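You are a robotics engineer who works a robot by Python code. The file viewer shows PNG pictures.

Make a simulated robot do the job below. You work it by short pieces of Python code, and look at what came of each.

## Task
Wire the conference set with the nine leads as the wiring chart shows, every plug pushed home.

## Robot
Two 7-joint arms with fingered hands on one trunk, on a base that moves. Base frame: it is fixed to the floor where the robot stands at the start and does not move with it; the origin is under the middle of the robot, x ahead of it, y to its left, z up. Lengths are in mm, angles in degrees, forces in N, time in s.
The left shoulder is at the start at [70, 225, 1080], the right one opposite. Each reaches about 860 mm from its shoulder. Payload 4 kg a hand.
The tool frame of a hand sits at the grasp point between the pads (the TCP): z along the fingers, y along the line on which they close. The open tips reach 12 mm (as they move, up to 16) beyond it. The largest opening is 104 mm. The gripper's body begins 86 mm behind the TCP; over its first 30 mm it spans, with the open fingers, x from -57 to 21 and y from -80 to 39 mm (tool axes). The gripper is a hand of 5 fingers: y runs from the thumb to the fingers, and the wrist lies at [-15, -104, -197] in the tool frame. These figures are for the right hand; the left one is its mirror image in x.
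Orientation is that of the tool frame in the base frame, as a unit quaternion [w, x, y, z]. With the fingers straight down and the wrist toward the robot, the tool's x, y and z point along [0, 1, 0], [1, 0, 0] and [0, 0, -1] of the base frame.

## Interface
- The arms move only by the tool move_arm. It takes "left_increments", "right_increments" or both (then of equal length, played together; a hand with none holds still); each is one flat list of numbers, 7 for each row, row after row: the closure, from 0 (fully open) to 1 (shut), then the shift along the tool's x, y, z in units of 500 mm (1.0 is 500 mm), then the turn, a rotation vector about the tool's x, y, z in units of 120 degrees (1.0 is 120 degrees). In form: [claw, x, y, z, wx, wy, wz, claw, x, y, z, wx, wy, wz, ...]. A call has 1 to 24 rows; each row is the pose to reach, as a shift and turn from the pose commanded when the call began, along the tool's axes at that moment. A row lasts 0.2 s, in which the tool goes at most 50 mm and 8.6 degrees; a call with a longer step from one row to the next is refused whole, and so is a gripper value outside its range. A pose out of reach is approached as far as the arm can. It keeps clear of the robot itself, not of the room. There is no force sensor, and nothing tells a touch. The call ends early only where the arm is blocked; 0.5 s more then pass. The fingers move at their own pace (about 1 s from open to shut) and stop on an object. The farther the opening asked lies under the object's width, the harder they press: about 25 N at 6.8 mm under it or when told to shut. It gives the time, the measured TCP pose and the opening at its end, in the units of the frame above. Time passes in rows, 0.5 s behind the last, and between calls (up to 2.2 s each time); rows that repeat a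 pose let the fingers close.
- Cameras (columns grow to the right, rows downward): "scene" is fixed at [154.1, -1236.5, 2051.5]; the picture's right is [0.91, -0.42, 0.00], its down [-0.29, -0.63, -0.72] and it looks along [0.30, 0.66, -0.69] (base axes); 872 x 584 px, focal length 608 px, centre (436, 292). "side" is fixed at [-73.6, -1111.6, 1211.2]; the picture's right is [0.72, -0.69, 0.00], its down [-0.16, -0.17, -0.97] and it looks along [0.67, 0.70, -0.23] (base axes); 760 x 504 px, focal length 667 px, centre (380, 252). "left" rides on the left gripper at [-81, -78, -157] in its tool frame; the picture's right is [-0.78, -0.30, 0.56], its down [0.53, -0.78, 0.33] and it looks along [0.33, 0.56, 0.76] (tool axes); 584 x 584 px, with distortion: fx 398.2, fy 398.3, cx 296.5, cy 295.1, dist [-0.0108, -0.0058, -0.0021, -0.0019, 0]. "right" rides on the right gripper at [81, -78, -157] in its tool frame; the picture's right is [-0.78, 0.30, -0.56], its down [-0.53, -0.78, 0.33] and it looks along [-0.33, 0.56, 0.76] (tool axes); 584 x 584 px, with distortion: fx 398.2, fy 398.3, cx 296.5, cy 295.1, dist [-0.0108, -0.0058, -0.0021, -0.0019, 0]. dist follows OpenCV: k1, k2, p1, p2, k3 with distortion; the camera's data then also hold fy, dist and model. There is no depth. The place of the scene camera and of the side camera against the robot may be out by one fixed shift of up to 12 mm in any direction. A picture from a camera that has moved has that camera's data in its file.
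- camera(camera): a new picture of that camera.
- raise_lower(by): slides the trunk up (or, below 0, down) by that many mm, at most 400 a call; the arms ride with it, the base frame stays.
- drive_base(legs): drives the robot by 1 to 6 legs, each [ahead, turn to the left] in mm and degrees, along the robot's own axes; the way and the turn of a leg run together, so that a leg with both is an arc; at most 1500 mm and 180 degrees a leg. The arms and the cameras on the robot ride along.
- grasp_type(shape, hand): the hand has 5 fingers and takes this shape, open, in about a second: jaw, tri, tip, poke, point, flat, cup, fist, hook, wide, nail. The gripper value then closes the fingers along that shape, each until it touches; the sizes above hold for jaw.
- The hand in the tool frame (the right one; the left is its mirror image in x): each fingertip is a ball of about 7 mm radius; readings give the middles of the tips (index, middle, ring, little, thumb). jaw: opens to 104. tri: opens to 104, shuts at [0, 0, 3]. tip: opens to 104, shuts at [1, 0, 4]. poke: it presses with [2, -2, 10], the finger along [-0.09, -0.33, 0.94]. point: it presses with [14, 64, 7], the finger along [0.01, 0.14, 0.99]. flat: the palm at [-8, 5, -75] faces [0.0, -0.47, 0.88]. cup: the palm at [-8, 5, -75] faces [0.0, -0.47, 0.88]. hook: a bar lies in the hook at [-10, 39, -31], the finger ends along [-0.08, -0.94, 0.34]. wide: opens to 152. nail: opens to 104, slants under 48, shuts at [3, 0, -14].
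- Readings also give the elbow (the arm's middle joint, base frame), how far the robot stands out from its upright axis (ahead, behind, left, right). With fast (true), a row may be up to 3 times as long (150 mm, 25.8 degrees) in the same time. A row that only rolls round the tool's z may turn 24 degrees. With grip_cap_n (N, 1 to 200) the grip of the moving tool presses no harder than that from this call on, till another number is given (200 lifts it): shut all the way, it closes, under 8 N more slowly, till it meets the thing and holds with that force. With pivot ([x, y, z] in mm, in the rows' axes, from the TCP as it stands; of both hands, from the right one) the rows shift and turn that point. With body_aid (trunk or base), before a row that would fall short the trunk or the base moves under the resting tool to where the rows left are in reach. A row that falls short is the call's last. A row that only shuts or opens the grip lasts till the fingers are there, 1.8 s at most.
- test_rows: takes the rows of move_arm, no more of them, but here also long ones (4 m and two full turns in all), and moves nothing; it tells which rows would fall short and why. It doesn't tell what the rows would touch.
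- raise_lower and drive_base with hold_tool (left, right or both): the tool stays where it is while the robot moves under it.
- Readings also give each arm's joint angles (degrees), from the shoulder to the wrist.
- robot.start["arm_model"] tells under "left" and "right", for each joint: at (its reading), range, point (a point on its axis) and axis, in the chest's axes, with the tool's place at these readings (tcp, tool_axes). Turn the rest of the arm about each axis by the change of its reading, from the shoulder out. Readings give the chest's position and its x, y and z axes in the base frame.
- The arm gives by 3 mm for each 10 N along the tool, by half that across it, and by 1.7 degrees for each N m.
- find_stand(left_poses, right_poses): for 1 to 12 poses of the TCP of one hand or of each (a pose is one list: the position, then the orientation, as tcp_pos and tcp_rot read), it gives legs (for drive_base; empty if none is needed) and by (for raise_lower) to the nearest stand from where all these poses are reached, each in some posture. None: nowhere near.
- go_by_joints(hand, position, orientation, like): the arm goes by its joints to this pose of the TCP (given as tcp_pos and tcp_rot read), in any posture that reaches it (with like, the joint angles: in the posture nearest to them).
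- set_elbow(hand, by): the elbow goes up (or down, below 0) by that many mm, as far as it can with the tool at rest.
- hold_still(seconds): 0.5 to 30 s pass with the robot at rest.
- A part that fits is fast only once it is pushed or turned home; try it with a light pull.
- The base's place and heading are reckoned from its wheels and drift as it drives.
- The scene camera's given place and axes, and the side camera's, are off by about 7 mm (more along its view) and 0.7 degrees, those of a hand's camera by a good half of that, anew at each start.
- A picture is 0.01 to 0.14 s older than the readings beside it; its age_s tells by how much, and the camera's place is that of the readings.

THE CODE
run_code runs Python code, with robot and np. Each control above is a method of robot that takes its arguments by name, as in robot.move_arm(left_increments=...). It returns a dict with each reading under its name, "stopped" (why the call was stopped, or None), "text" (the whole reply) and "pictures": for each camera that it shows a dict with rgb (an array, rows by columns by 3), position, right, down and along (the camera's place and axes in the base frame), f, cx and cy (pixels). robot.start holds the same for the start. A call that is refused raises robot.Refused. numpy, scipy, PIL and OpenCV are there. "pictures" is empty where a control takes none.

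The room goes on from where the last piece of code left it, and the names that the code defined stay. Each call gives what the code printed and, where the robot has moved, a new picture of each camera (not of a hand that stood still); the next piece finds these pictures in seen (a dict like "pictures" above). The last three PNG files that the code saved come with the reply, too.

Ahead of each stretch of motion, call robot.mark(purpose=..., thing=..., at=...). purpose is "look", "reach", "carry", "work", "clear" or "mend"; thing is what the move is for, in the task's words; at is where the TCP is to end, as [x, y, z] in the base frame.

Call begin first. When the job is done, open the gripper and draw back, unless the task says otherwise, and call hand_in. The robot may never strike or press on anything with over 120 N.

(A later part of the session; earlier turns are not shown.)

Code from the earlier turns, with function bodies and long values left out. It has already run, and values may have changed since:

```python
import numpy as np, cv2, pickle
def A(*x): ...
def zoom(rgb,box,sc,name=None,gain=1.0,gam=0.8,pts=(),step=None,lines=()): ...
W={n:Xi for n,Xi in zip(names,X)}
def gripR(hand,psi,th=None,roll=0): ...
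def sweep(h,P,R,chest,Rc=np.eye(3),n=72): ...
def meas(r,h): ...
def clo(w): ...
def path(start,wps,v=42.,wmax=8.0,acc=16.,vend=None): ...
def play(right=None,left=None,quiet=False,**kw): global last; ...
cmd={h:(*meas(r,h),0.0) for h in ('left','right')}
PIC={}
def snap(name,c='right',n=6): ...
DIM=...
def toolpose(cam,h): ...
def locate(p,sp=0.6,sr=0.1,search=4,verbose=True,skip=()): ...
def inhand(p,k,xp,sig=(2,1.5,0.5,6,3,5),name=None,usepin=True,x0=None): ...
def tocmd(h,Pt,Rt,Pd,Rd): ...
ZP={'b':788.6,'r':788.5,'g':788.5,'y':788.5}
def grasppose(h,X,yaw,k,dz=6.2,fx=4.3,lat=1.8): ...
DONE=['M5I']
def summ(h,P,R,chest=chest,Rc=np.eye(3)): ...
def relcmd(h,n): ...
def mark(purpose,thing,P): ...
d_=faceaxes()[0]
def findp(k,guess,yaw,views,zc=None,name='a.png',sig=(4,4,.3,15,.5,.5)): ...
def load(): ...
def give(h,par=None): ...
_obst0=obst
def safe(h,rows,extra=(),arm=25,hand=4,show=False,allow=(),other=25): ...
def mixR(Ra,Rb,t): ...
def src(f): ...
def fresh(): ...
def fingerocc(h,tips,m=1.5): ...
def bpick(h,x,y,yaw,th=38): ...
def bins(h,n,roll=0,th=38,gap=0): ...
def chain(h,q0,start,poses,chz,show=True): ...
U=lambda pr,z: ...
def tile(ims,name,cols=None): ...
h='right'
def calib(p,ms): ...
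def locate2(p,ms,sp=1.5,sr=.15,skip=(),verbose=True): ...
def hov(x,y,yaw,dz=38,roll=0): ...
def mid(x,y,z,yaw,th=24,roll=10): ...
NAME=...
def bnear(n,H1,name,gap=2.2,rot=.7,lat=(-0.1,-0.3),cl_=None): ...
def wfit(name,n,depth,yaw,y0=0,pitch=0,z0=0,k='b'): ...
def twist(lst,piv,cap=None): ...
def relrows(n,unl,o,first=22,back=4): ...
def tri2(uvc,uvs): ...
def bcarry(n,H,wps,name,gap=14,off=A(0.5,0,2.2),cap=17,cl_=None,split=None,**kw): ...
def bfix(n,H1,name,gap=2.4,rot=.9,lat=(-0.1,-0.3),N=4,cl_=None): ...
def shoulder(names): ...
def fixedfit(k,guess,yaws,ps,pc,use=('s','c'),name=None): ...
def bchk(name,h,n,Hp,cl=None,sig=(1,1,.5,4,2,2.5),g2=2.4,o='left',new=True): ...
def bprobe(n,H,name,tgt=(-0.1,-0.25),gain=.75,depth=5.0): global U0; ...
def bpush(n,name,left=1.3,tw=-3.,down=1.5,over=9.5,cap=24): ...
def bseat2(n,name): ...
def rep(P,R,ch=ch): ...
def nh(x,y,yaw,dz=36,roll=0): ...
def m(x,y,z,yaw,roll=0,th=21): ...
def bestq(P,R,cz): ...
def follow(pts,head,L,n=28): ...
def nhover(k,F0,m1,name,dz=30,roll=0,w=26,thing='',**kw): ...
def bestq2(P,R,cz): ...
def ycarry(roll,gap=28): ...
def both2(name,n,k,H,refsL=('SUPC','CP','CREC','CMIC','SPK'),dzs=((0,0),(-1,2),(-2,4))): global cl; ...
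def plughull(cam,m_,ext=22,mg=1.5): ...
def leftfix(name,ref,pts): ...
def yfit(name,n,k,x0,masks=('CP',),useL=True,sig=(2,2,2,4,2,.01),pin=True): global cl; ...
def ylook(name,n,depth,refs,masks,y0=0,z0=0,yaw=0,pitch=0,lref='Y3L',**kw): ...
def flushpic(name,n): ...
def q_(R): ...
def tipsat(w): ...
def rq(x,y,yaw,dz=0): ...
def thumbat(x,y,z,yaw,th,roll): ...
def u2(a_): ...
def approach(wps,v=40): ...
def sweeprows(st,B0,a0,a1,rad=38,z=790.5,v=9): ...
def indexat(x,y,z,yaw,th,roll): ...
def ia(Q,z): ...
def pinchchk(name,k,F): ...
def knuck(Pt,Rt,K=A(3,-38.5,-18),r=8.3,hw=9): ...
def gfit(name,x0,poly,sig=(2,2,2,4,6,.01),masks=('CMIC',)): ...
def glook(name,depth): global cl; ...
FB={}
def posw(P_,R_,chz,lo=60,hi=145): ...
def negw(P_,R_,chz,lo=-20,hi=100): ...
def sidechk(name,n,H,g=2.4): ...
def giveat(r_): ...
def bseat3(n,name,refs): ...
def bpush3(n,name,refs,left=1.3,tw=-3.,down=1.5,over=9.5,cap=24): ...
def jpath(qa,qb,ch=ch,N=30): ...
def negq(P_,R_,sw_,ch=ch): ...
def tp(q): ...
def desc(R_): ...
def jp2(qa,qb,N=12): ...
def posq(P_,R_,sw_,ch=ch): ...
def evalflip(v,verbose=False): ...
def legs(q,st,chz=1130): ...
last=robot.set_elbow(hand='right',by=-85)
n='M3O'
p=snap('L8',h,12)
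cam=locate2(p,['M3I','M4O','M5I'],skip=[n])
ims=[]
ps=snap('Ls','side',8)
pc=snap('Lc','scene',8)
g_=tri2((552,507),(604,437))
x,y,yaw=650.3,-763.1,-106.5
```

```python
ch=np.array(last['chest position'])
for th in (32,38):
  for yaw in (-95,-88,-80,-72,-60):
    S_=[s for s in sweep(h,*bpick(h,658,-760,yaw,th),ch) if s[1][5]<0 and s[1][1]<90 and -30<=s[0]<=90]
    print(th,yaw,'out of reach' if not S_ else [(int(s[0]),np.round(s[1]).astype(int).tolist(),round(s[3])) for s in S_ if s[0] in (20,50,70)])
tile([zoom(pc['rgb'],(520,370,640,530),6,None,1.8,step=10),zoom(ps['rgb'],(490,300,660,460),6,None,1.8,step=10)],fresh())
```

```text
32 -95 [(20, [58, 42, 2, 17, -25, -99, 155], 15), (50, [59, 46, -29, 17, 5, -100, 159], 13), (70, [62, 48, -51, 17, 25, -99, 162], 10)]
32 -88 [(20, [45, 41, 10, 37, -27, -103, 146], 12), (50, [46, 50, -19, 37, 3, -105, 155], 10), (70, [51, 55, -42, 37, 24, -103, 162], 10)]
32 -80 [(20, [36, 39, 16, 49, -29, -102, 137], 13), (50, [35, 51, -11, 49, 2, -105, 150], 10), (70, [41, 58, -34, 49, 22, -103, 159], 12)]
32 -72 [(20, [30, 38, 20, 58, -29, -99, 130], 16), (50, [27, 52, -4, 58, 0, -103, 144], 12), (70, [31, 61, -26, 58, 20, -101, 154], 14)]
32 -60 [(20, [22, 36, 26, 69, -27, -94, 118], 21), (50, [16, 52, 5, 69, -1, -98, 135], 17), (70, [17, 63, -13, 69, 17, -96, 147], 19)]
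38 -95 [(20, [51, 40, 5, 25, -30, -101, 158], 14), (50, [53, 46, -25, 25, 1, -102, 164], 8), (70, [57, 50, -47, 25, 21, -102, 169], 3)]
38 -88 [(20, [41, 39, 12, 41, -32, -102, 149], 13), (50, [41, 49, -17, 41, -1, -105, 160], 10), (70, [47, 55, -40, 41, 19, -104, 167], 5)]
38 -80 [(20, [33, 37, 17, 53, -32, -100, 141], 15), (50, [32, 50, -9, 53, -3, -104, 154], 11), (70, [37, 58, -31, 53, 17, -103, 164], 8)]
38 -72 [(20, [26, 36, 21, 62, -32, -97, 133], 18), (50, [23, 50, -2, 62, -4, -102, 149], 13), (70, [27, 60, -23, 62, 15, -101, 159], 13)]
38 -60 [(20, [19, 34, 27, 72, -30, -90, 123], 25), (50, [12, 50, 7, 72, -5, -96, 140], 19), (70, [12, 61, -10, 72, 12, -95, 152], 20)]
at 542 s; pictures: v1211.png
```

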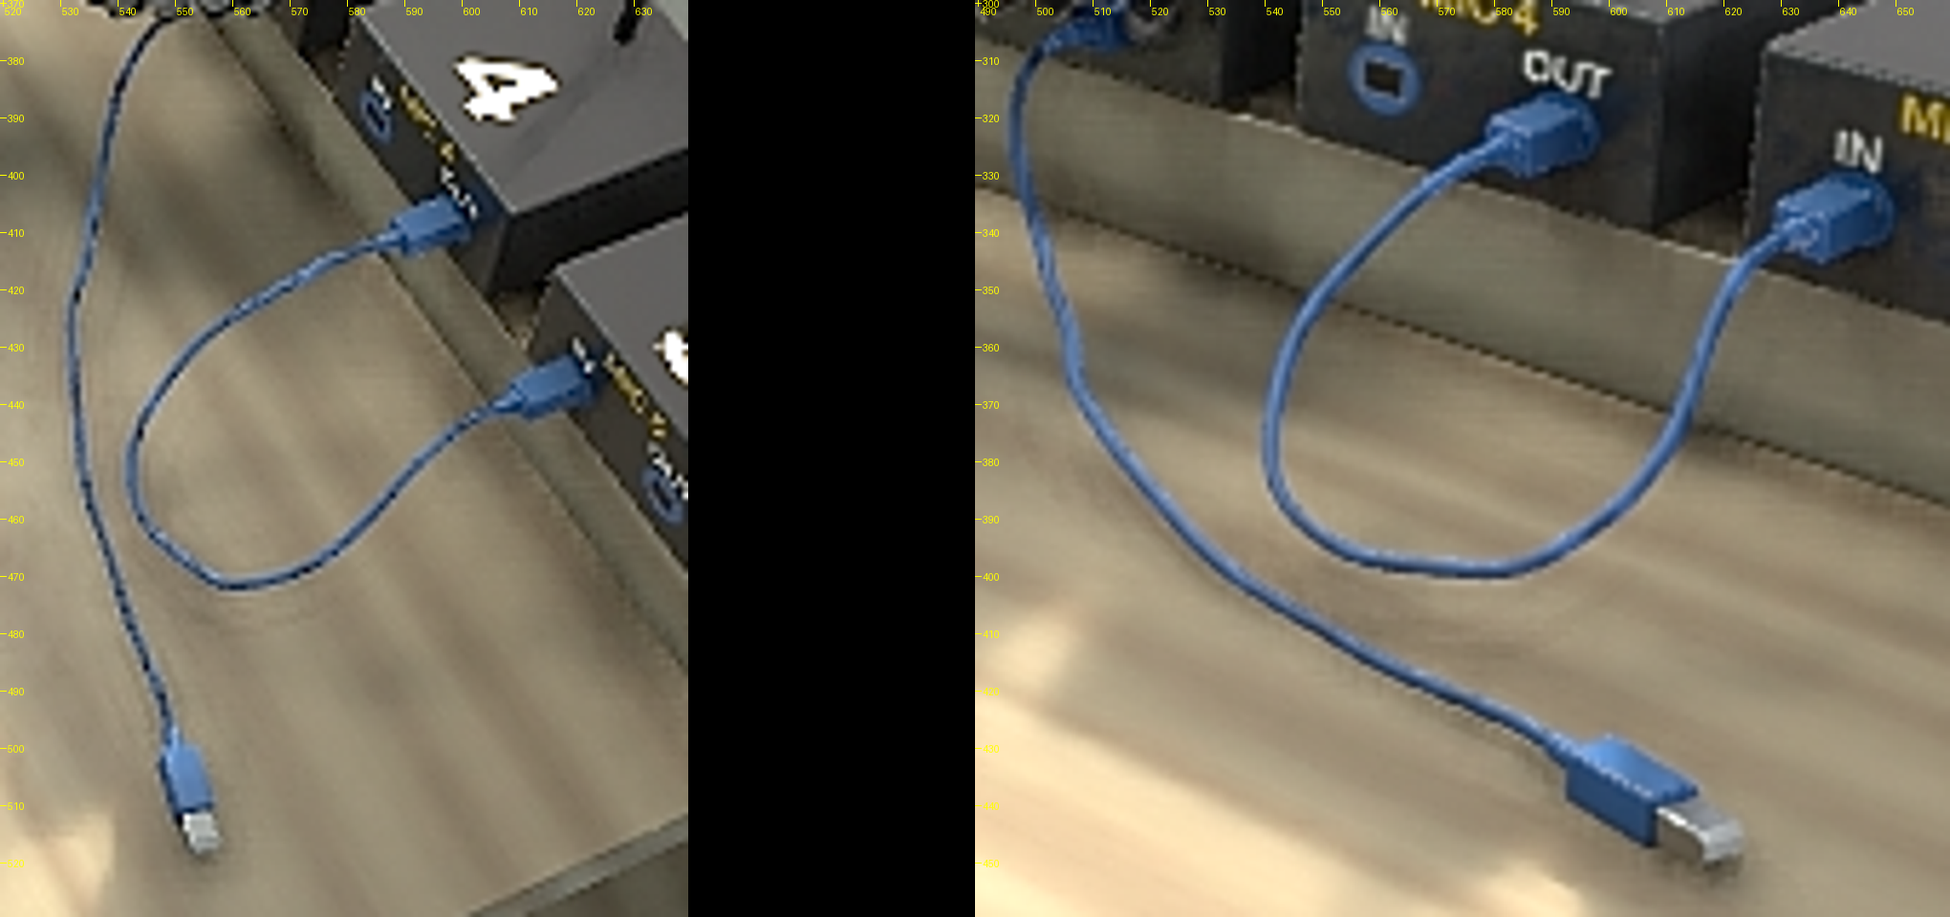

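```python
print(DIM['b'])
IBt=A(0.3,24.0,3.7); o3=clo(35)
def idx(Q,z,yaw=-77,th=32,roll=0): R_=gripR(h,yaw,th,roll); return A(Q[0],Q[1],z)-R_@IBt,R_
C=A(650.3,-763.1,0); hd=-106.5; Q0=C+10*u2(hd)+18*u2(hd-90); Q1=Q0+17.5*u2(hd+90+10); print(Q0,Q1)
qn=np.array(last['right_joint angles'])
for m0,m1 in ((mid(790,-492,900,-4,34,0),mid(700,-640,872,-42,36,-5)),(mid(790,-492,900,-4,36,-5),mid(700,-650,868,-42,36,-12)),(mid(790,-492,900,-4,32,0),mid(705,-660,868,-38,28,-8))):
    rr=chain(h,qn,cmd[h],[('out',[m0]),('hov',[m1,idx(Q0,826)]),('down',[idx(Q0,791.5)]),('push',[idx(Q1,791.5)]),('pick',[bpick(h,660,-763,-77,32)]),('M4I hov',[hov(660,-763,-77,dz=20),mid(640,-700,850,-55,34,-6),mid(690,-590,878,-20,34,-5),bins(h,'M4I',0,32,16)]),('M4I',[bins(h,'M4I',0,32,-12)])],1127); print()
```

```text
{'L': 12.7, 'w': 7.3, 'h': 6.7, 'r': 1.8860622113801584, 'pl': 12.5, 'pw': 6.0, 'ph': 3.9, 'pr': 1.0, 'pf': 10.6}
[ 630.2  -767.58    0.  ] [ 647.59 -769.56    0.  ]
out       [  17.   54.   -9.  113.   12. -100.  117.] el [ 406. -489.  946.] err 0 m 15/15 step 6 j2min 45 {'mics': 1, 'plinth': 19}
hov       [  31.   52.   -2.   57.   -4. -108.  143.] el [ 452. -482.  963.] err 0 m 4/7 step 10 j2min 52 {}
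down      [  31.   50.   -3.   53.   -4. -104.  145.] el [ 455. -475.  953.] err 0 m 8/11 step 2 j2min 50 {}
push      [  37.   48.   -5.   46.   -6. -101.  145.] el [ 477. -468.  962.] err 0 m 12/14 step 3 j2min 48 {}
pick      [  32.   49.   -3.   52.   -5. -103.  145.] el [ 462. -473.  955.] err 0 m 12/12 step 2 j2min 49 {}
M4I hov   [ 16.  57.  -8.  97.  16. -83. 111.] el [ 397. -500.  959.] err 0 m 4/32 step 13 j2min 50 {}
M4I       [ 23.  54. -12.  91.  14. -82. 108.] el [ 425. -488.  954.] err 0 m 32/33 step 4 j2min 54 {'mics': 8, 'plinth': 22}

out       [ 16.  55. -12. 115.   6. -99. 119.] el [ 402. -491.  947.] err 0 m 16/16 step 7 j2min 45 {'mics': 1, 'plinth': 19}
hov       [  31.   51.   -2.   57.   -4. -108.  142.] el [ 453. -482.  962.] err 0 m 4/7 step 9 j2min 51 {}
down      [  31.   49.   -2.   53.   -5. -104.  145.] el [ 456. -474.  952.] err 0 m 8/11 step 2 j2min 49 {}
push      [  37.   48.   -5.   46.   -7. -101.  144.] el [ 478. -467.  961.] err 0 m 12/14 step 3 j2min 48 {}
pick      [  32.   49.   -3.   52.   -5. -103.  145.] el [ 462. -472.  954.] err 0 m 12/12 step 2 j2min 48 {}
M4I hov   [ 16.  57.  -7.  97.  16. -83. 110.] el [ 398. -499.  957.] err 0 m 4/32 step 13 j2min 49 {}
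M4I       [ 23.  54. -11.  91.  14. -82. 108.] el [ 425. -487.  952.] err 0 m 32/33 step 4 j2min 54 {'mics': 8, 'plinth': 22}

out       [  19.   54.  -10.  112.   13. -101.  115.] el [ 412. -488.  947.] err 0 m 14/14 step 6 j2min 45 {'mics': 1, 'plinth': 19}
hov       [  31.   52.   -3.   57.   -2. -108.  143.] el [ 451. -484.  964.] err 0 m 5/7 step 8 j2min 52 {}
down      [  31.   50.   -3.   53.   -3. -104.  145.] el [ 454. -476.  955.] err 0 m 8/11 step 2 j2min 50 {}
push      [  37.   48.   -6.   46.   -5. -101.  145.] el [ 477. -469.  963.] err 0 m 12/14 step 3 j2min 48 {}
pick      [  32.   50.   -4.   52.   -4. -103.  145.] el [ 461. -474.  956.] err 0 m 12/12 step 2 j2min 49 {}
M4I hov   [ 16.  58.  -8.  97.  17. -83. 111.] el [ 397. -502.  962.] err 0 m 4/32 step 13 j2min 50 {}
M4I       [ 24.  55. -13.  91.  15. -82. 109.] el [ 425. -490.  956.] err 0 m 32/33 step 4 j2min 55 {'mics': 8, 'plinth': 22}
at 542 s; pictures: none, as the robot has not moved
```

```python
o=clo(28); pre,st,w1=relrows('M3O',(-15.3,1.5,4.0),o)
Hq=idx(Q0,824)
body=path(st,[w1,(*mid(790,-494,898,-6,32,0),o),(*mid(705,-660,868,-38,28,-8),o3),(*Hq,o3)],v=40,acc=14)
print(len(pre+body))
if safe(h,pre+body,extra=[(*idx(Q0,791.5),o3)],allow=('table',),hand=-3):
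    mark('reach','blue lead plug, after letting go of the plug in MIC 3 OUT',Hq[0]); play(right=pre+body)
    p=snap('M1',h,5); cam=locate2(p,['M4O','M5I']); t=np.array(last[h+'_fingertips']); occ=fingerocc(h,t); print(t[0],t[4])
    FM=findp('b',A(650.3,-763.1),-106.5,[(p,cam,occ)],name=fresh()); Pt,Rt=toolpose(cam,h); print(Pt-cmd[h][0])
```

```text
18
18 rows; err 0.0 margin 5 end 11 step 7 q [  32.   52.   -3.   57.   -3. -108.  143.] elbow [ 451. -484.  963.] {('table', 'hand'): 2, ('mics', 'hand'): 0, ('plinth', 'hand'): 16, ('gooseneck', 'hand'): 36} other None | every row is in reach 
r t546.3 [ 652.  -760.2  827.3] err [-1.09 -0.18  0.32] [ 0.04 -0.04  0.1 ] w 33.6 q [  32.   52.   -3.   57.   -2. -108.  143.] el [ 450. -482.  961.] cz 1126.8
[-0.4 24.9  4.4] [ -0.3 -24.8   2.6]
plug [ 650.35 -761.58  788.5  -107.02    0.02   -0.02] sd [0.14 0.1  0.3  0.7  0.49 0.49] mad 0.03
  along -0.75 -> [ 650.36 -761.46  788.51 -106.89    0.03   -0.03] mad 0.03
[-2.24  0.71 -0.53]
at 546 s; pictures: scene, right, side, v1212.png
```

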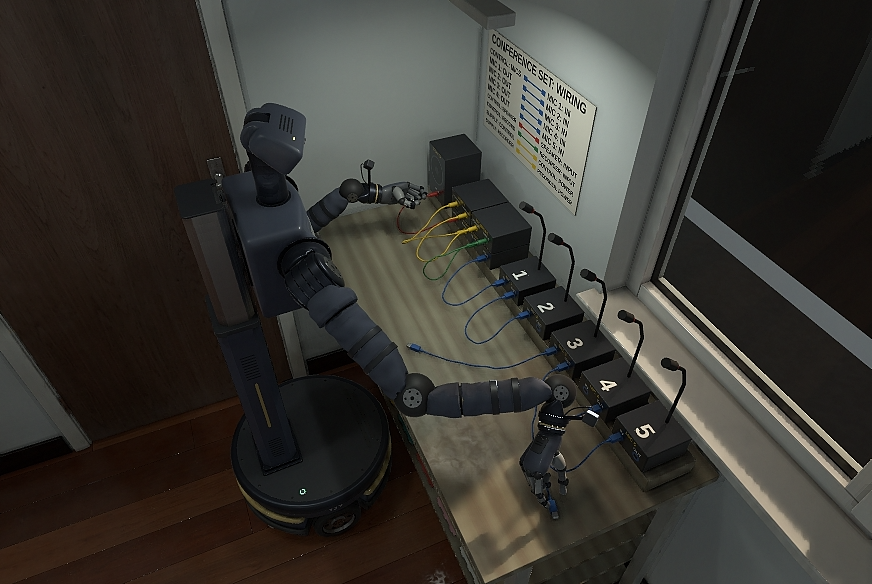

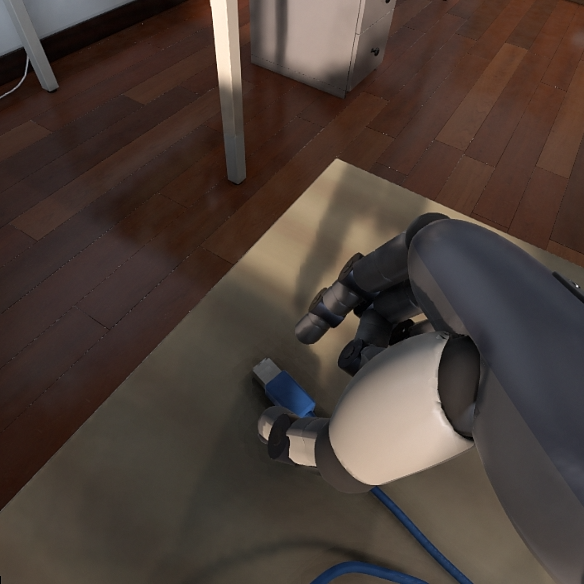

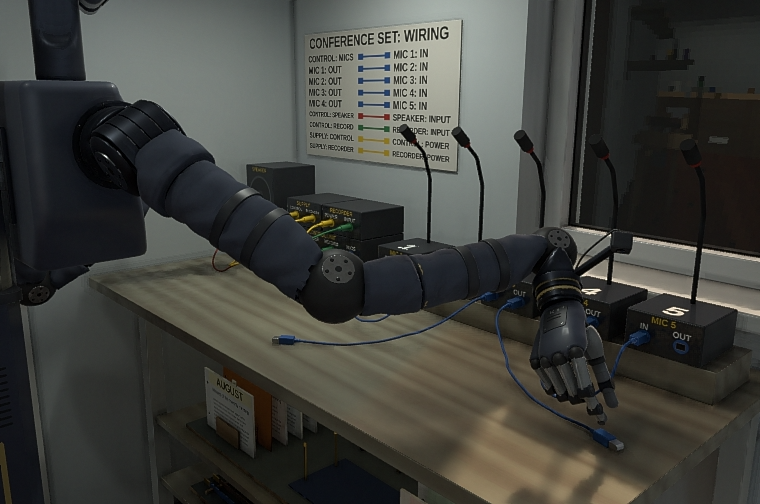

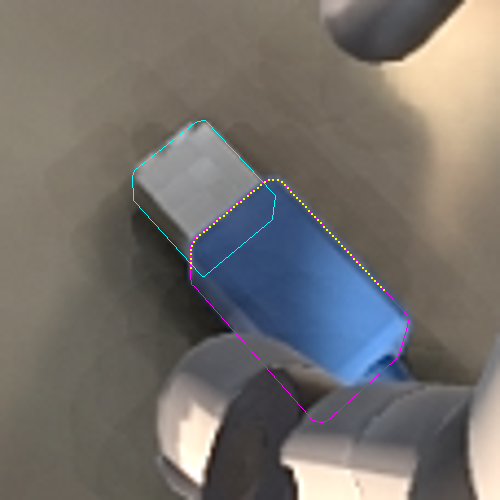

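```python
off=Pt-cmd[h][0]; IBt=A(-.4,24.9,4.4); C=A(*FM['X'][:2],0); hd=FM['x'][3]
Q0=C+9*u2(hd)+17*u2(hd-90); Q1=Q0+17*u2(hd+100)
def ic(Q,z): P_,R_=idx(Q,z); return (P_-off,R_,o3)
rows=path(cmd[h],[ic(Q0-1.0*u2(hd+100),803),ic(Q0+.5*u2(hd+100),792.3)],v=18,acc=8,vend=4)+[ic(Q0+(Q1-Q0)*f_,791.5) for f_ in (.2,.48,.74,.92,1.)]
if safe(h,rows,allow=('table',)):
    mark('work','blue lead plug',rows[-1][0]); play(right=rows)
    p=snap('M2',h,5); cam=locate2(p,[]); t=np.array(last[h+'_fingertips']); occ=fingerocc(h,t); Pt,Rt=toolpose(cam,h); print(Pt-cmd[h][0],Pt+Rt@t[0])
    FM=findp('b',A(660,-762),-80,[(p,cam,occ)],name=fresh())
```

```text
10 rows; err 0.0 margin 7 end 13 step 2 q [  38.   48.   -7.   46.   -5. -102.  145.] elbow [ 480. -469.  963.] {('table', 'hand'): 3} other None | every row is in reach 
r t548.7 [ 672.8 -759.9  796.2] err [-1.61  0.44  0.22] [ 0.01 -0.02  0.19] w 33.7 q [  38.   48.   -6.   46.   -6. -102.  145.] el [ 482. -469.  962.] cz 1126.9
[-1.65  2.61 -1.42] [ 648.98 -765.35  790.57]
plug [ 665.64 -759.48  788.42  -95.76    0.09   -0.09] sd [0.12 0.08 0.27 0.43 0.47 0.45] mad 0.05
  along -0.25 -> [ 665.65 -759.42  788.38  -95.61    0.13   -0.15] mad 0.03
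at 549 s; pictures: scene, right, side, v1213.png
```

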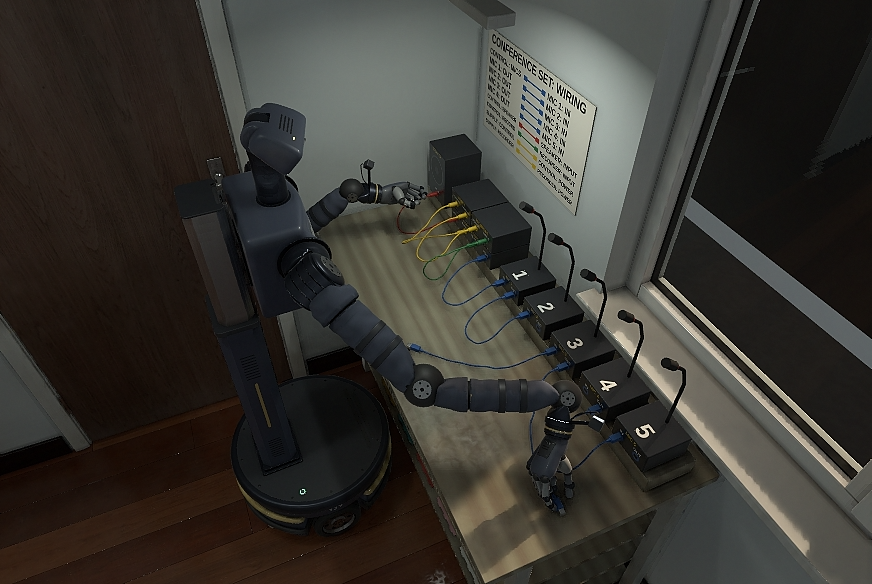

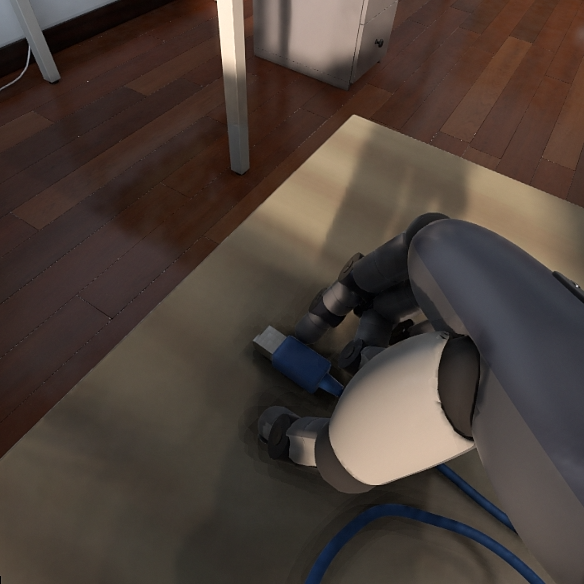

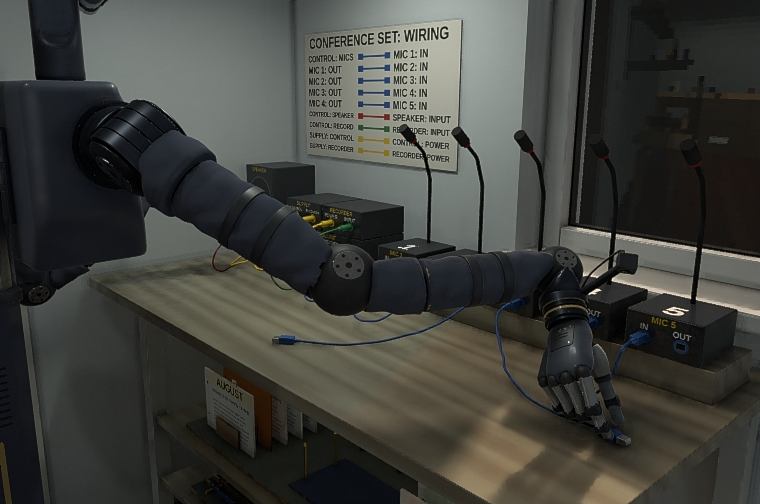

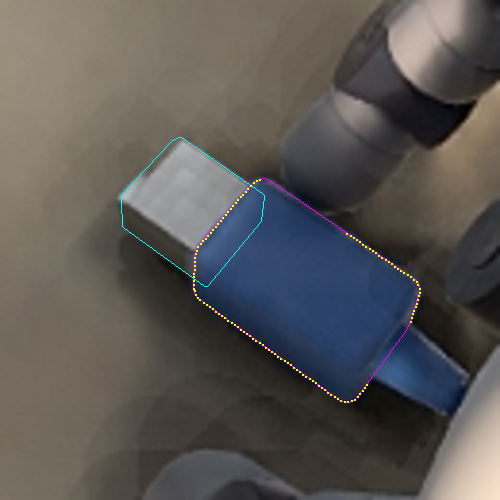

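```python
TH=38.
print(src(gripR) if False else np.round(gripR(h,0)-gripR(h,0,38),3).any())
Pg,Rg=grasppose(h,FM['X'],FM['x'][3]+5,'b',4.8,3.8,1.5); Pc,Rc,_=tocmd(h,Pt,Rt,Pg,Rg); print(Pc-cmd[h][0])
rows=path(cmd[h],[((Pc+cmd[h][0])/2+A(-1,0,.8),mixR(cmd[h][1],Rc,.5),clo(32)),(Pc,Rc,clo(25))],v=10,acc=5,vend=3)
if safe(h,rows,allow=('table',)):
    mark('reach','blue lead plug',Pc)
    r=play(right=rows+[(Pc,Rc,clo(23)),(Pc,Rc,1.0)],grip_cap_n=12); t=np.array(r[h+'_fingertips'])
    p=snap('M3',h,5); c=locate(p,1.0,.12,skip=list(DONE),verbose=False); Pt2,Rt2=toolpose(c,h); print('true-target',Pt2-Pg,t[0],t[4],last['right_gripper_width'])
    HM=inhand(p,'b',[4.1,1.8,ZP['b']-Pt2[2],-3,0,0],sig=(2,1.5,.5,6,1.5,3)); tile([HM['im']],fresh())
```

```text
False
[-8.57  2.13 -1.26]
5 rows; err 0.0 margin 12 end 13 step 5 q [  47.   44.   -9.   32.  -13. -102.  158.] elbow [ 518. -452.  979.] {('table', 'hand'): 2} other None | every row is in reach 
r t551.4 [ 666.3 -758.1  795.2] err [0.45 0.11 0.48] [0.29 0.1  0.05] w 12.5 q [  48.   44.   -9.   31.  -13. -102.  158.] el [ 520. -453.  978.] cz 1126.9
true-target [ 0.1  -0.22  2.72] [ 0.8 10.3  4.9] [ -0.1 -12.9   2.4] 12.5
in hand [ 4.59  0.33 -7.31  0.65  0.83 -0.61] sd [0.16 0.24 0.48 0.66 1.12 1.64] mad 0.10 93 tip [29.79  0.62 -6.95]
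at 551 s; pictures: scene, right, side, v1214.png
```

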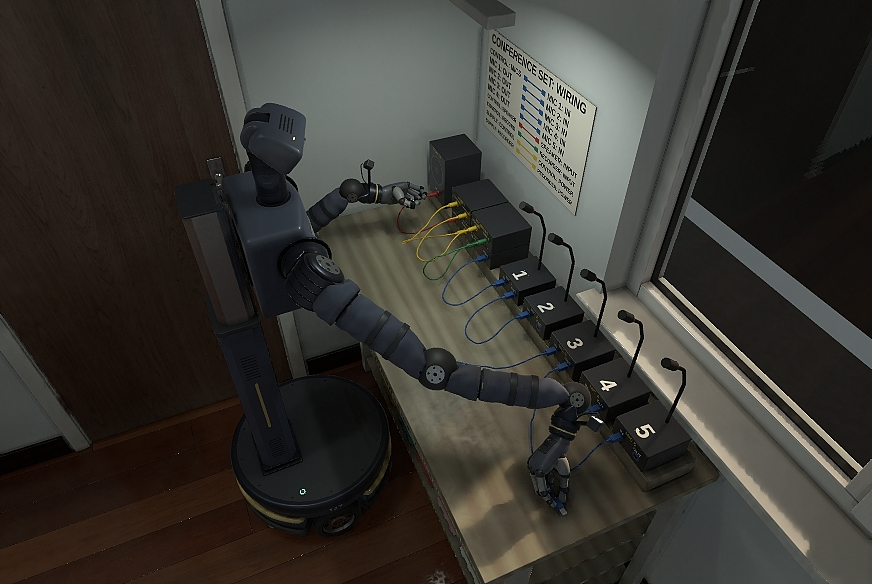

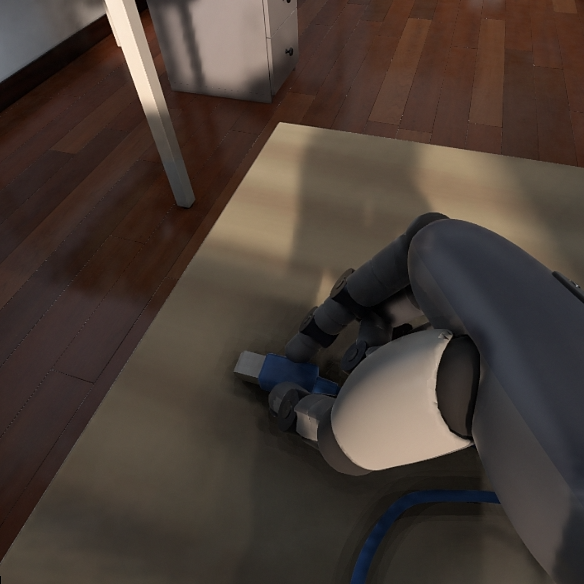

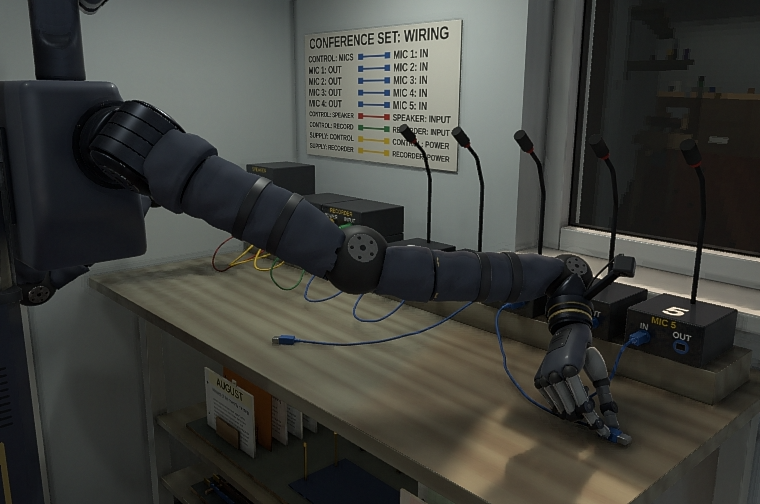

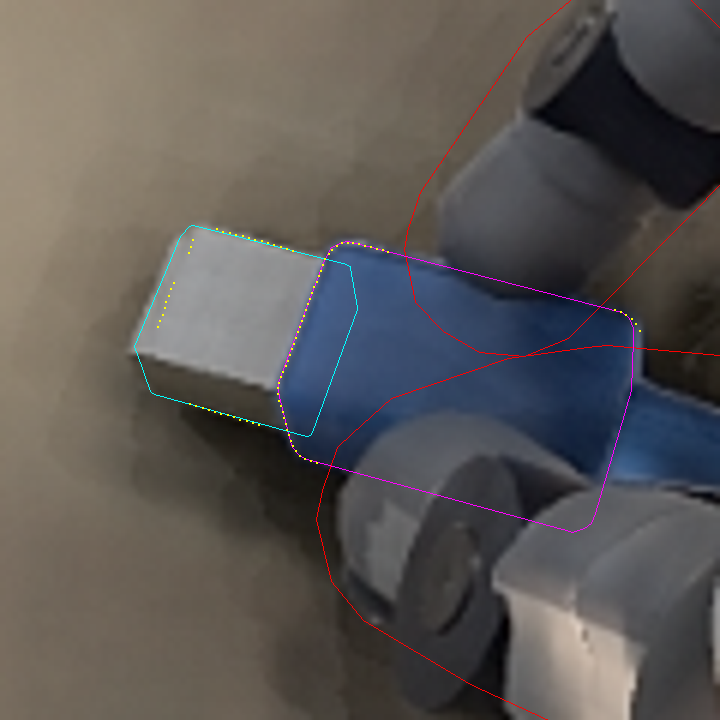

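```python
P,R,c=cmd[h]; P2=P+A(0,0,-2.1)
r=play(right=[(P,R,clo(20)),(P2,R,clo(20)),(P2,R,clo(20)),(P2,R,1.0)],grip_cap_n=12); t=np.array(r[h+'_fingertips'])
p=snap('M4',h,5); c=locate(p,1.0,.12,skip=list(DONE),verbose=False); Pt2,Rt2=toolpose(c,h); print('cam z',Pt2[2],'read',meas(last,h)[0][2],'cmd',P2[2],t[0],t[4],last['right_gripper_width'],load())
zz=(Pt2[2]+meas(last,h)[0][2]+P2[2])/3
HM=inhand(p,'b',[4.1,1.,ZP['b']-zz,0,0,0],sig=(2,1.5,.5,6,1.5,3)); tile([HM['im']],fresh())
```

```text
r t553.9 [ 666.7 -758.4  792.4] err [ 0.85 -0.19 -0.22] [0.29 0.1  0.05] w 8.4 q [  48.   44.   -9.   30.  -14. -102.  158.] el [ 518. -451.  980.] cz 1126.9
cam z 792.821266431579 read 792.4 cmd 792.6196761532858 [ 1.1 11.   5.2] [ -0.3 -13.6   3.1] 8.4 [-2.3  -0.53 -0.03]
in hand [ 3.85  1.76 -4.    0.4   1.15 -1.28] sd [0.15 0.23 0.46 0.58 1.04 1.52] mad 0.09 105 tip [29.04  1.93 -3.5 ]
at 554 s; pictures: scene, right, side, v1215.png
```

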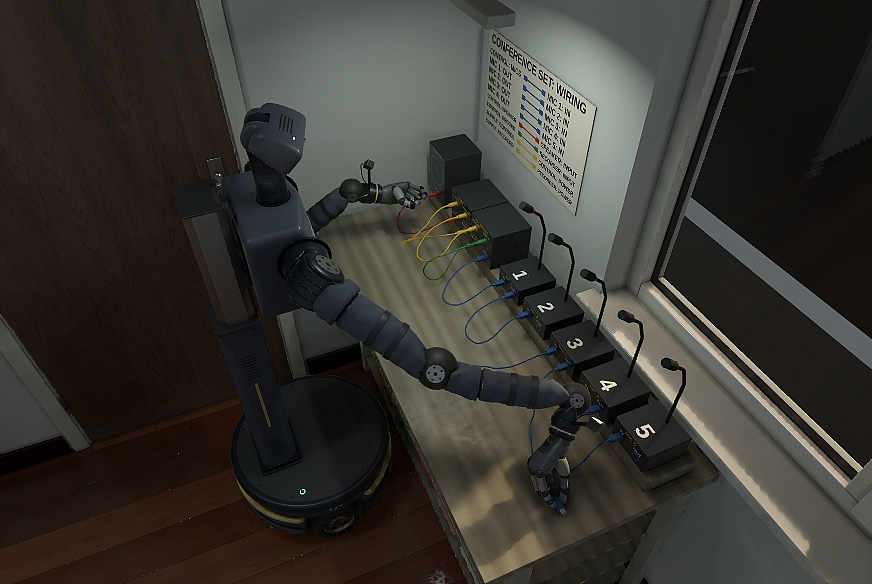

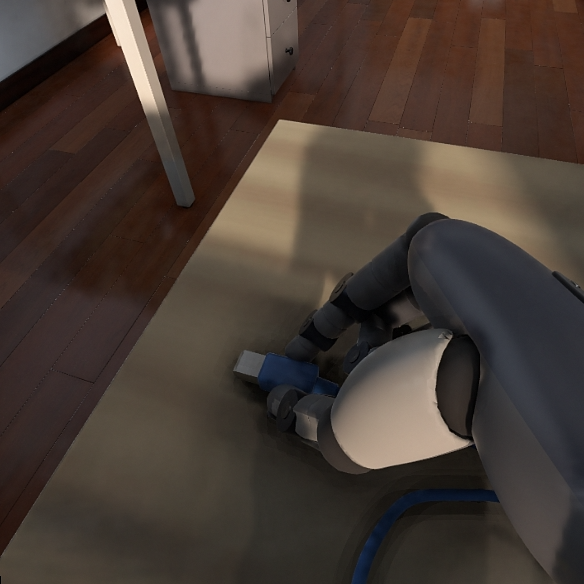

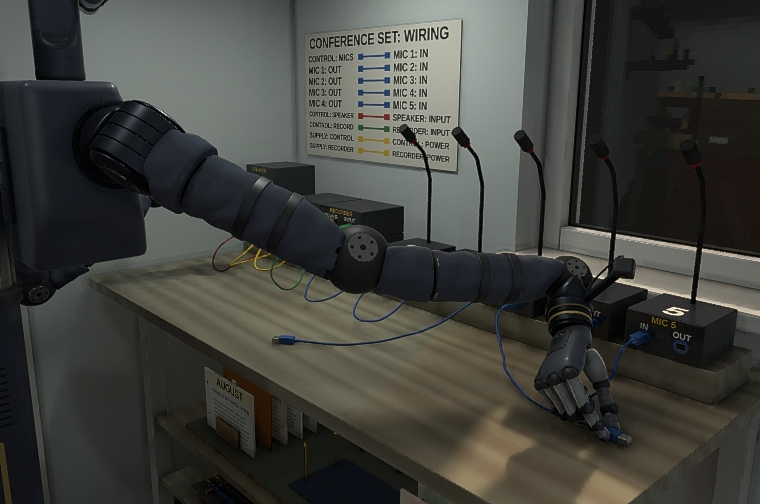

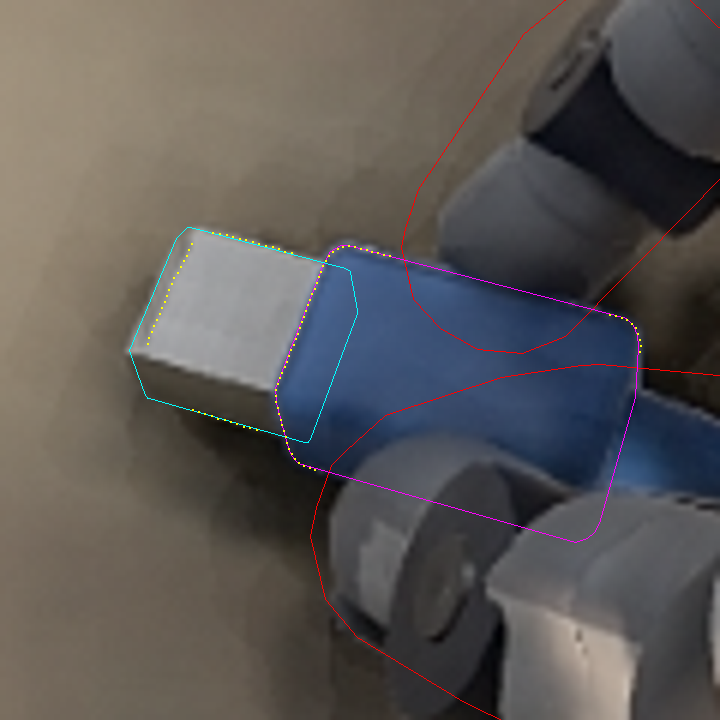

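```python
n='M4I'; HM['x'][2]=-4.15
HM1=bcarry(n,HM,[mid(645,-705,842,-60,38,-4),mid(690,-590,876,-20,38,-3)],'M5',cap=18,off=A(-1.,-.3,-.5))
```

```text
20 rows; err 0.0 margin 3 end 38 step 13 q [ 12.  59.  -7.  99.  15. -78. 117.] elbow [ 384. -506.  962.] {('table', 'hand'): 6, ('mics', 'hand'): 7, ('plinth', 'hand'): 21} other None | every row is in reach 
r t558.3 [ 815.7 -570.7  861.1] err [-0.58 -0.77  1.36] [-0.3  -0.15 -0.01] w 10.1 q [ 12.  59.  -8.  99.  15. -77. 118.] el [ 381. -509.  965.] cz 1129.5
  fix [ 0.26 -1.63 -0.43  0.01 -0.01 -0.14] {'M4I': [-0.0, 0.0], 'M5O': [0.1, 0.2], '*M5I': [0.0, -0.0], '*M4O': [-0.1, -0.1], '*M3O': [0.3, 0.2]}
in hand [ 5.13  1.25 -3.84 -4.59  2.62  1.25] sd [0.16 0.24 0.47 0.74 1.35 1.72] mad 0.10 59 tip [30.22 -0.76 -2.68]
  true-cmd [-0.99 -0.49 -0.49] load [-1.15  0.05  0.54] 
  TIP M4I [-13.44  -2.99   1.24] ang [-5.15  2.13  1.42]
[1.6, 11.0, 3.9] [3.1, -14.4, 3.5]
at 558 s; pictures: scene, right, side, v1216.png
```

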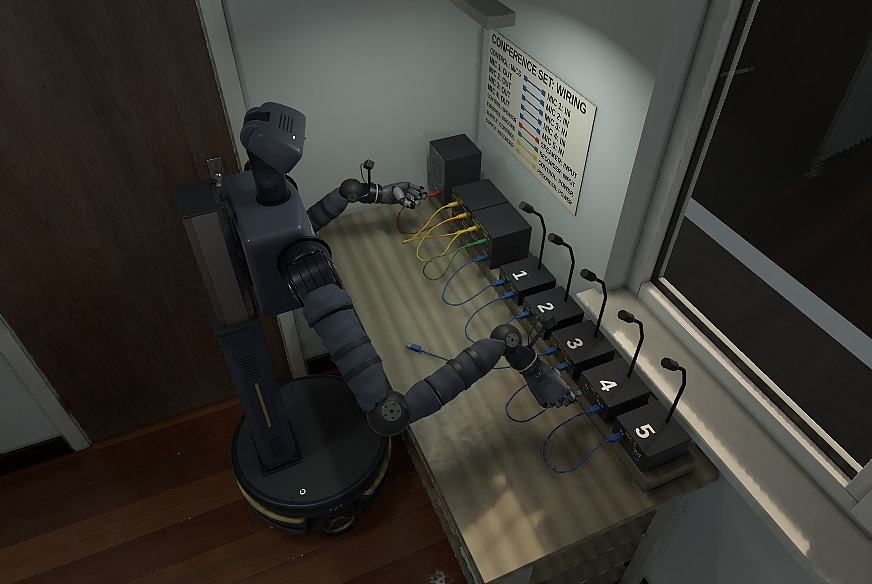

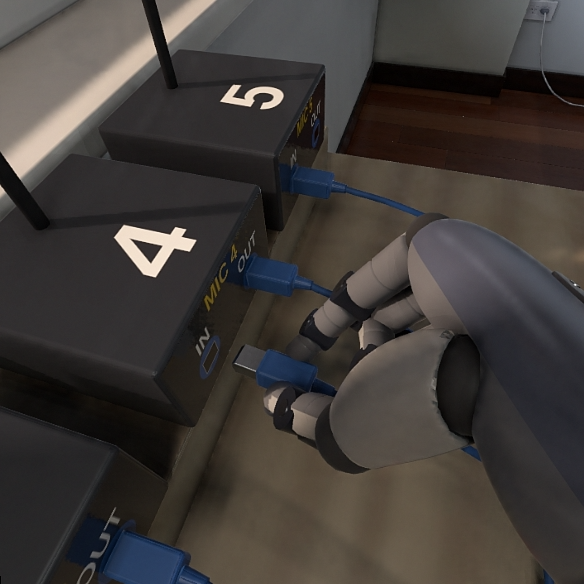

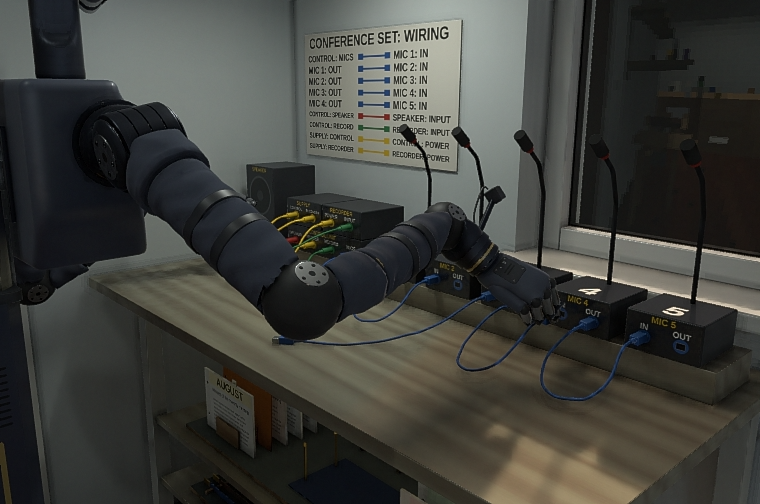

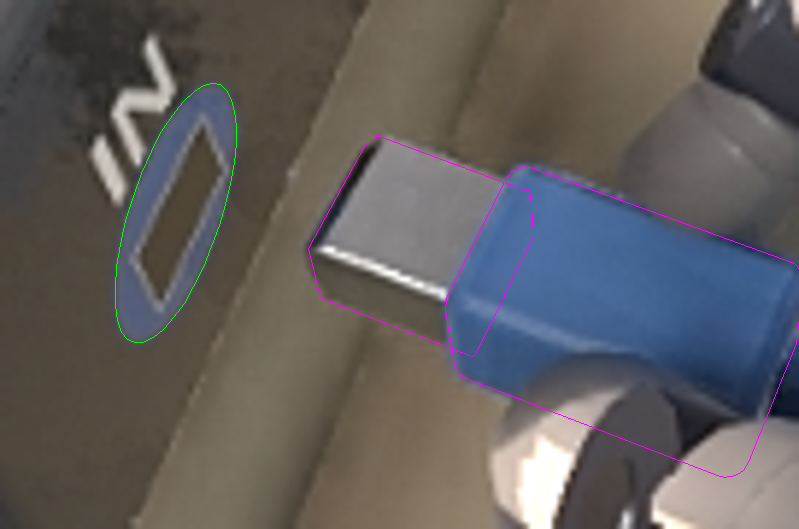

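```python
cam=locate2(PIC['M5'],[]); calib(PIC['M5'],['M4O','M5I','M3O'])
HM2=bnear(n,HM1,'M6',gap=3.0,rot=.55,lat=(-.5,-.3))
pc=sidechk('M6s',n,HM2)
```

```text
fix [ 0.07 -1.48  0.05  0.04 -0.   -0.05] {'M4I': [0.0, 0.0], 'M5O': [-0.1, -0.1]}
  seat M4O [-0.4   0.41 -0.  ] mad 0.10
  seat M5I [-0.68  0.56 -0.  ] mad 0.15
  seat M3O [-0.28  0.24  0.  ] mad 0.03
r t559.2 [ 826.4 -569.2  859.2] err [-0.39  0.03  0.38] [-0.08  0.11  0.03] w 9.3 q [ 15.  58.  -9.  96.  17. -76. 114.] el [ 391. -504.  965.] cz 1129.5
  fix [-0.96 -0.73  0.15  0.01  0.   -0.03] {'M4I': [-0.1, -0.0], 'M5O': [-0.2, -0.1], '*M5I': [0.0, -0.0], '*M4O': [0.1, 0.1], '*M3O': [-0.0, -0.0]}
in hand [ 4.87  1.6  -3.81 -3.41  2.95  2.36] sd [0.15 0.23 0.47 0.71 1.29 1.55] mad 0.07 62 tip [29.99  0.1  -2.52]
  true-cmd [-0.94  0.58  0.11] load [-1.73 -0.53 -0.03] 
  TIP M4I [-3.22  1.57  0.4 ] ang [-0.88  1.13  2.7 ]
[1.6, 11.0, 3.9] [0.9, -13.2, 2.8]
at 559 s; pictures: scene, right, side, v1217.png, v1218.png
```

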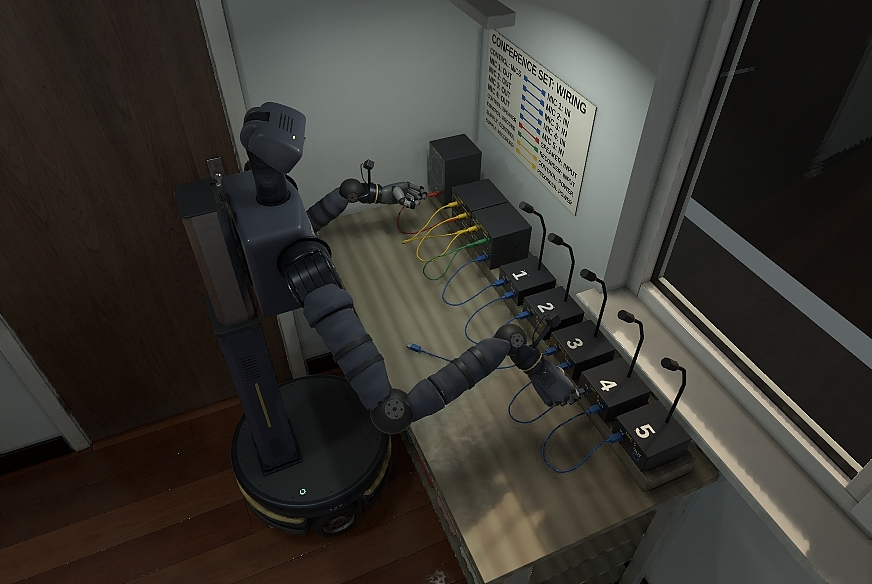

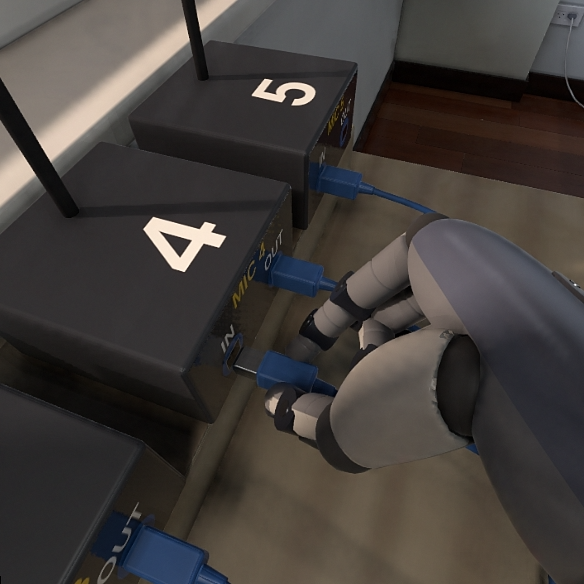

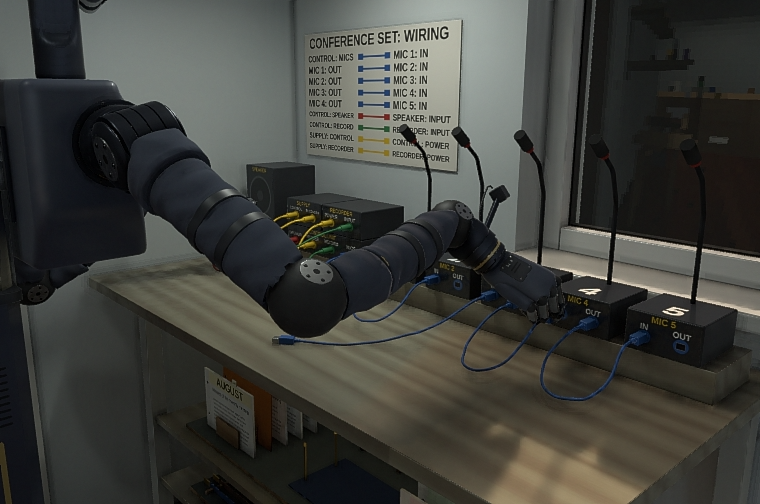

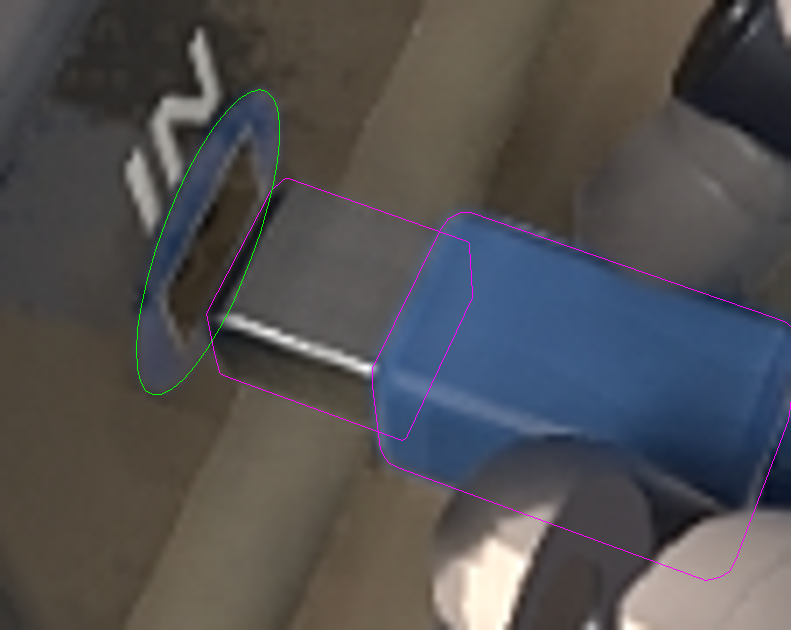

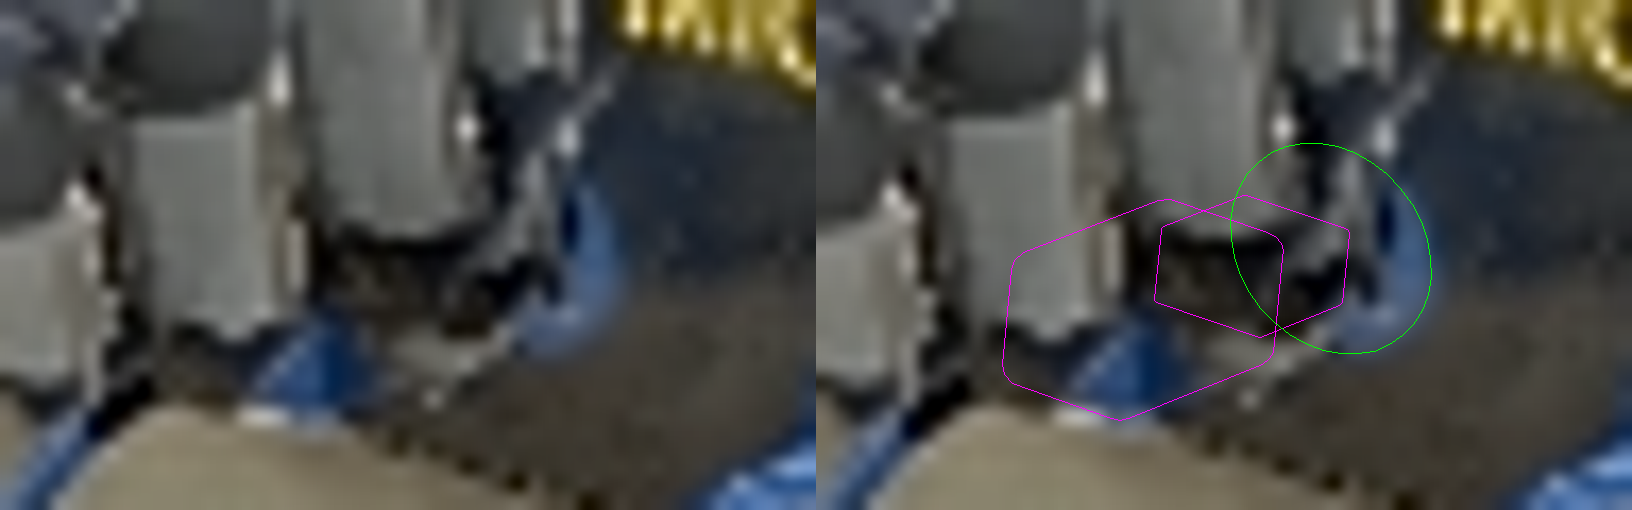

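```python
t_=HM2['rel'][0]; dy=(-.15-t_[1])*.85; dz=(-.2-t_[2])*.7; g=-t_[0]
mark('work','blue lead plug into '+NAME[n],cmd[h][0]+d_*(g+12.5)); U0=relcmd(h,n)+A(12.5+g,dy,dz)
T=HM2['Xw']+HM2['Rw'][:,0]*25.2
twist([(.8,dy*.8,dz*.8,0,0,-.8),(g-1.0,dy,dz,0,0,-1.2),(g+2.1,dy,dz,0,0,-1.2),(g+5.,dy+.2,dz-.1,0,0,-1.2)],T+(cmd[h][0]-HM2['Pt']))
HM3=bchk('M7',h,n,HM2['x']); print(last['right_fingertips'][0],last['right_fingertips'][4],give(h)[:2]); wfit('M7',n,3,0,0);
```

```text
r t560.5 [ 831.1 -571.5  858.1] err [-3.87 -0.85 -0.23] [-0.04  0.18 -0.11] w 9.9 q [ 17.  58. -10.  95.  15. -76. 113.] el [ 397. -503.  962.] cz 1127.7
  fix [ 1.23 -1.51  0.82 -0.02  0.    0.08] {'M4I': [-0.1, -0.0], '*M5I': [0.1, 0.0], '*M4O': [0.0, 0.0]}
in hand [ 2.41  1.71 -3.87  6.03  1.4   0.7 ] sd [0.14 0.23 0.44 0.74 1.22 2.03] mad 0.10 65 tip [27.46  4.36 -3.25]
  true-cmd [-3.44 -0.97  0.63] load [-1.15 -3.96 -3.47] 
  TIP M4I [-0.23  2.83 -0.33] ang [ 8.43 -0.56  0.07]
[1.6, 11.0, 3.9] [-1.6, -13.0, 3.3] (array([-1.  , -0.32, -0.11]), np.float64(0.20374417355145746))
(array([ 1.7 , -2.45,  0.05]), array([-0.31,  0.09,  0.02])) centre [-23.5   -2.31   0.01] mad 0.10
at 560 s; pictures: scene, right, side, v1219.png
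```

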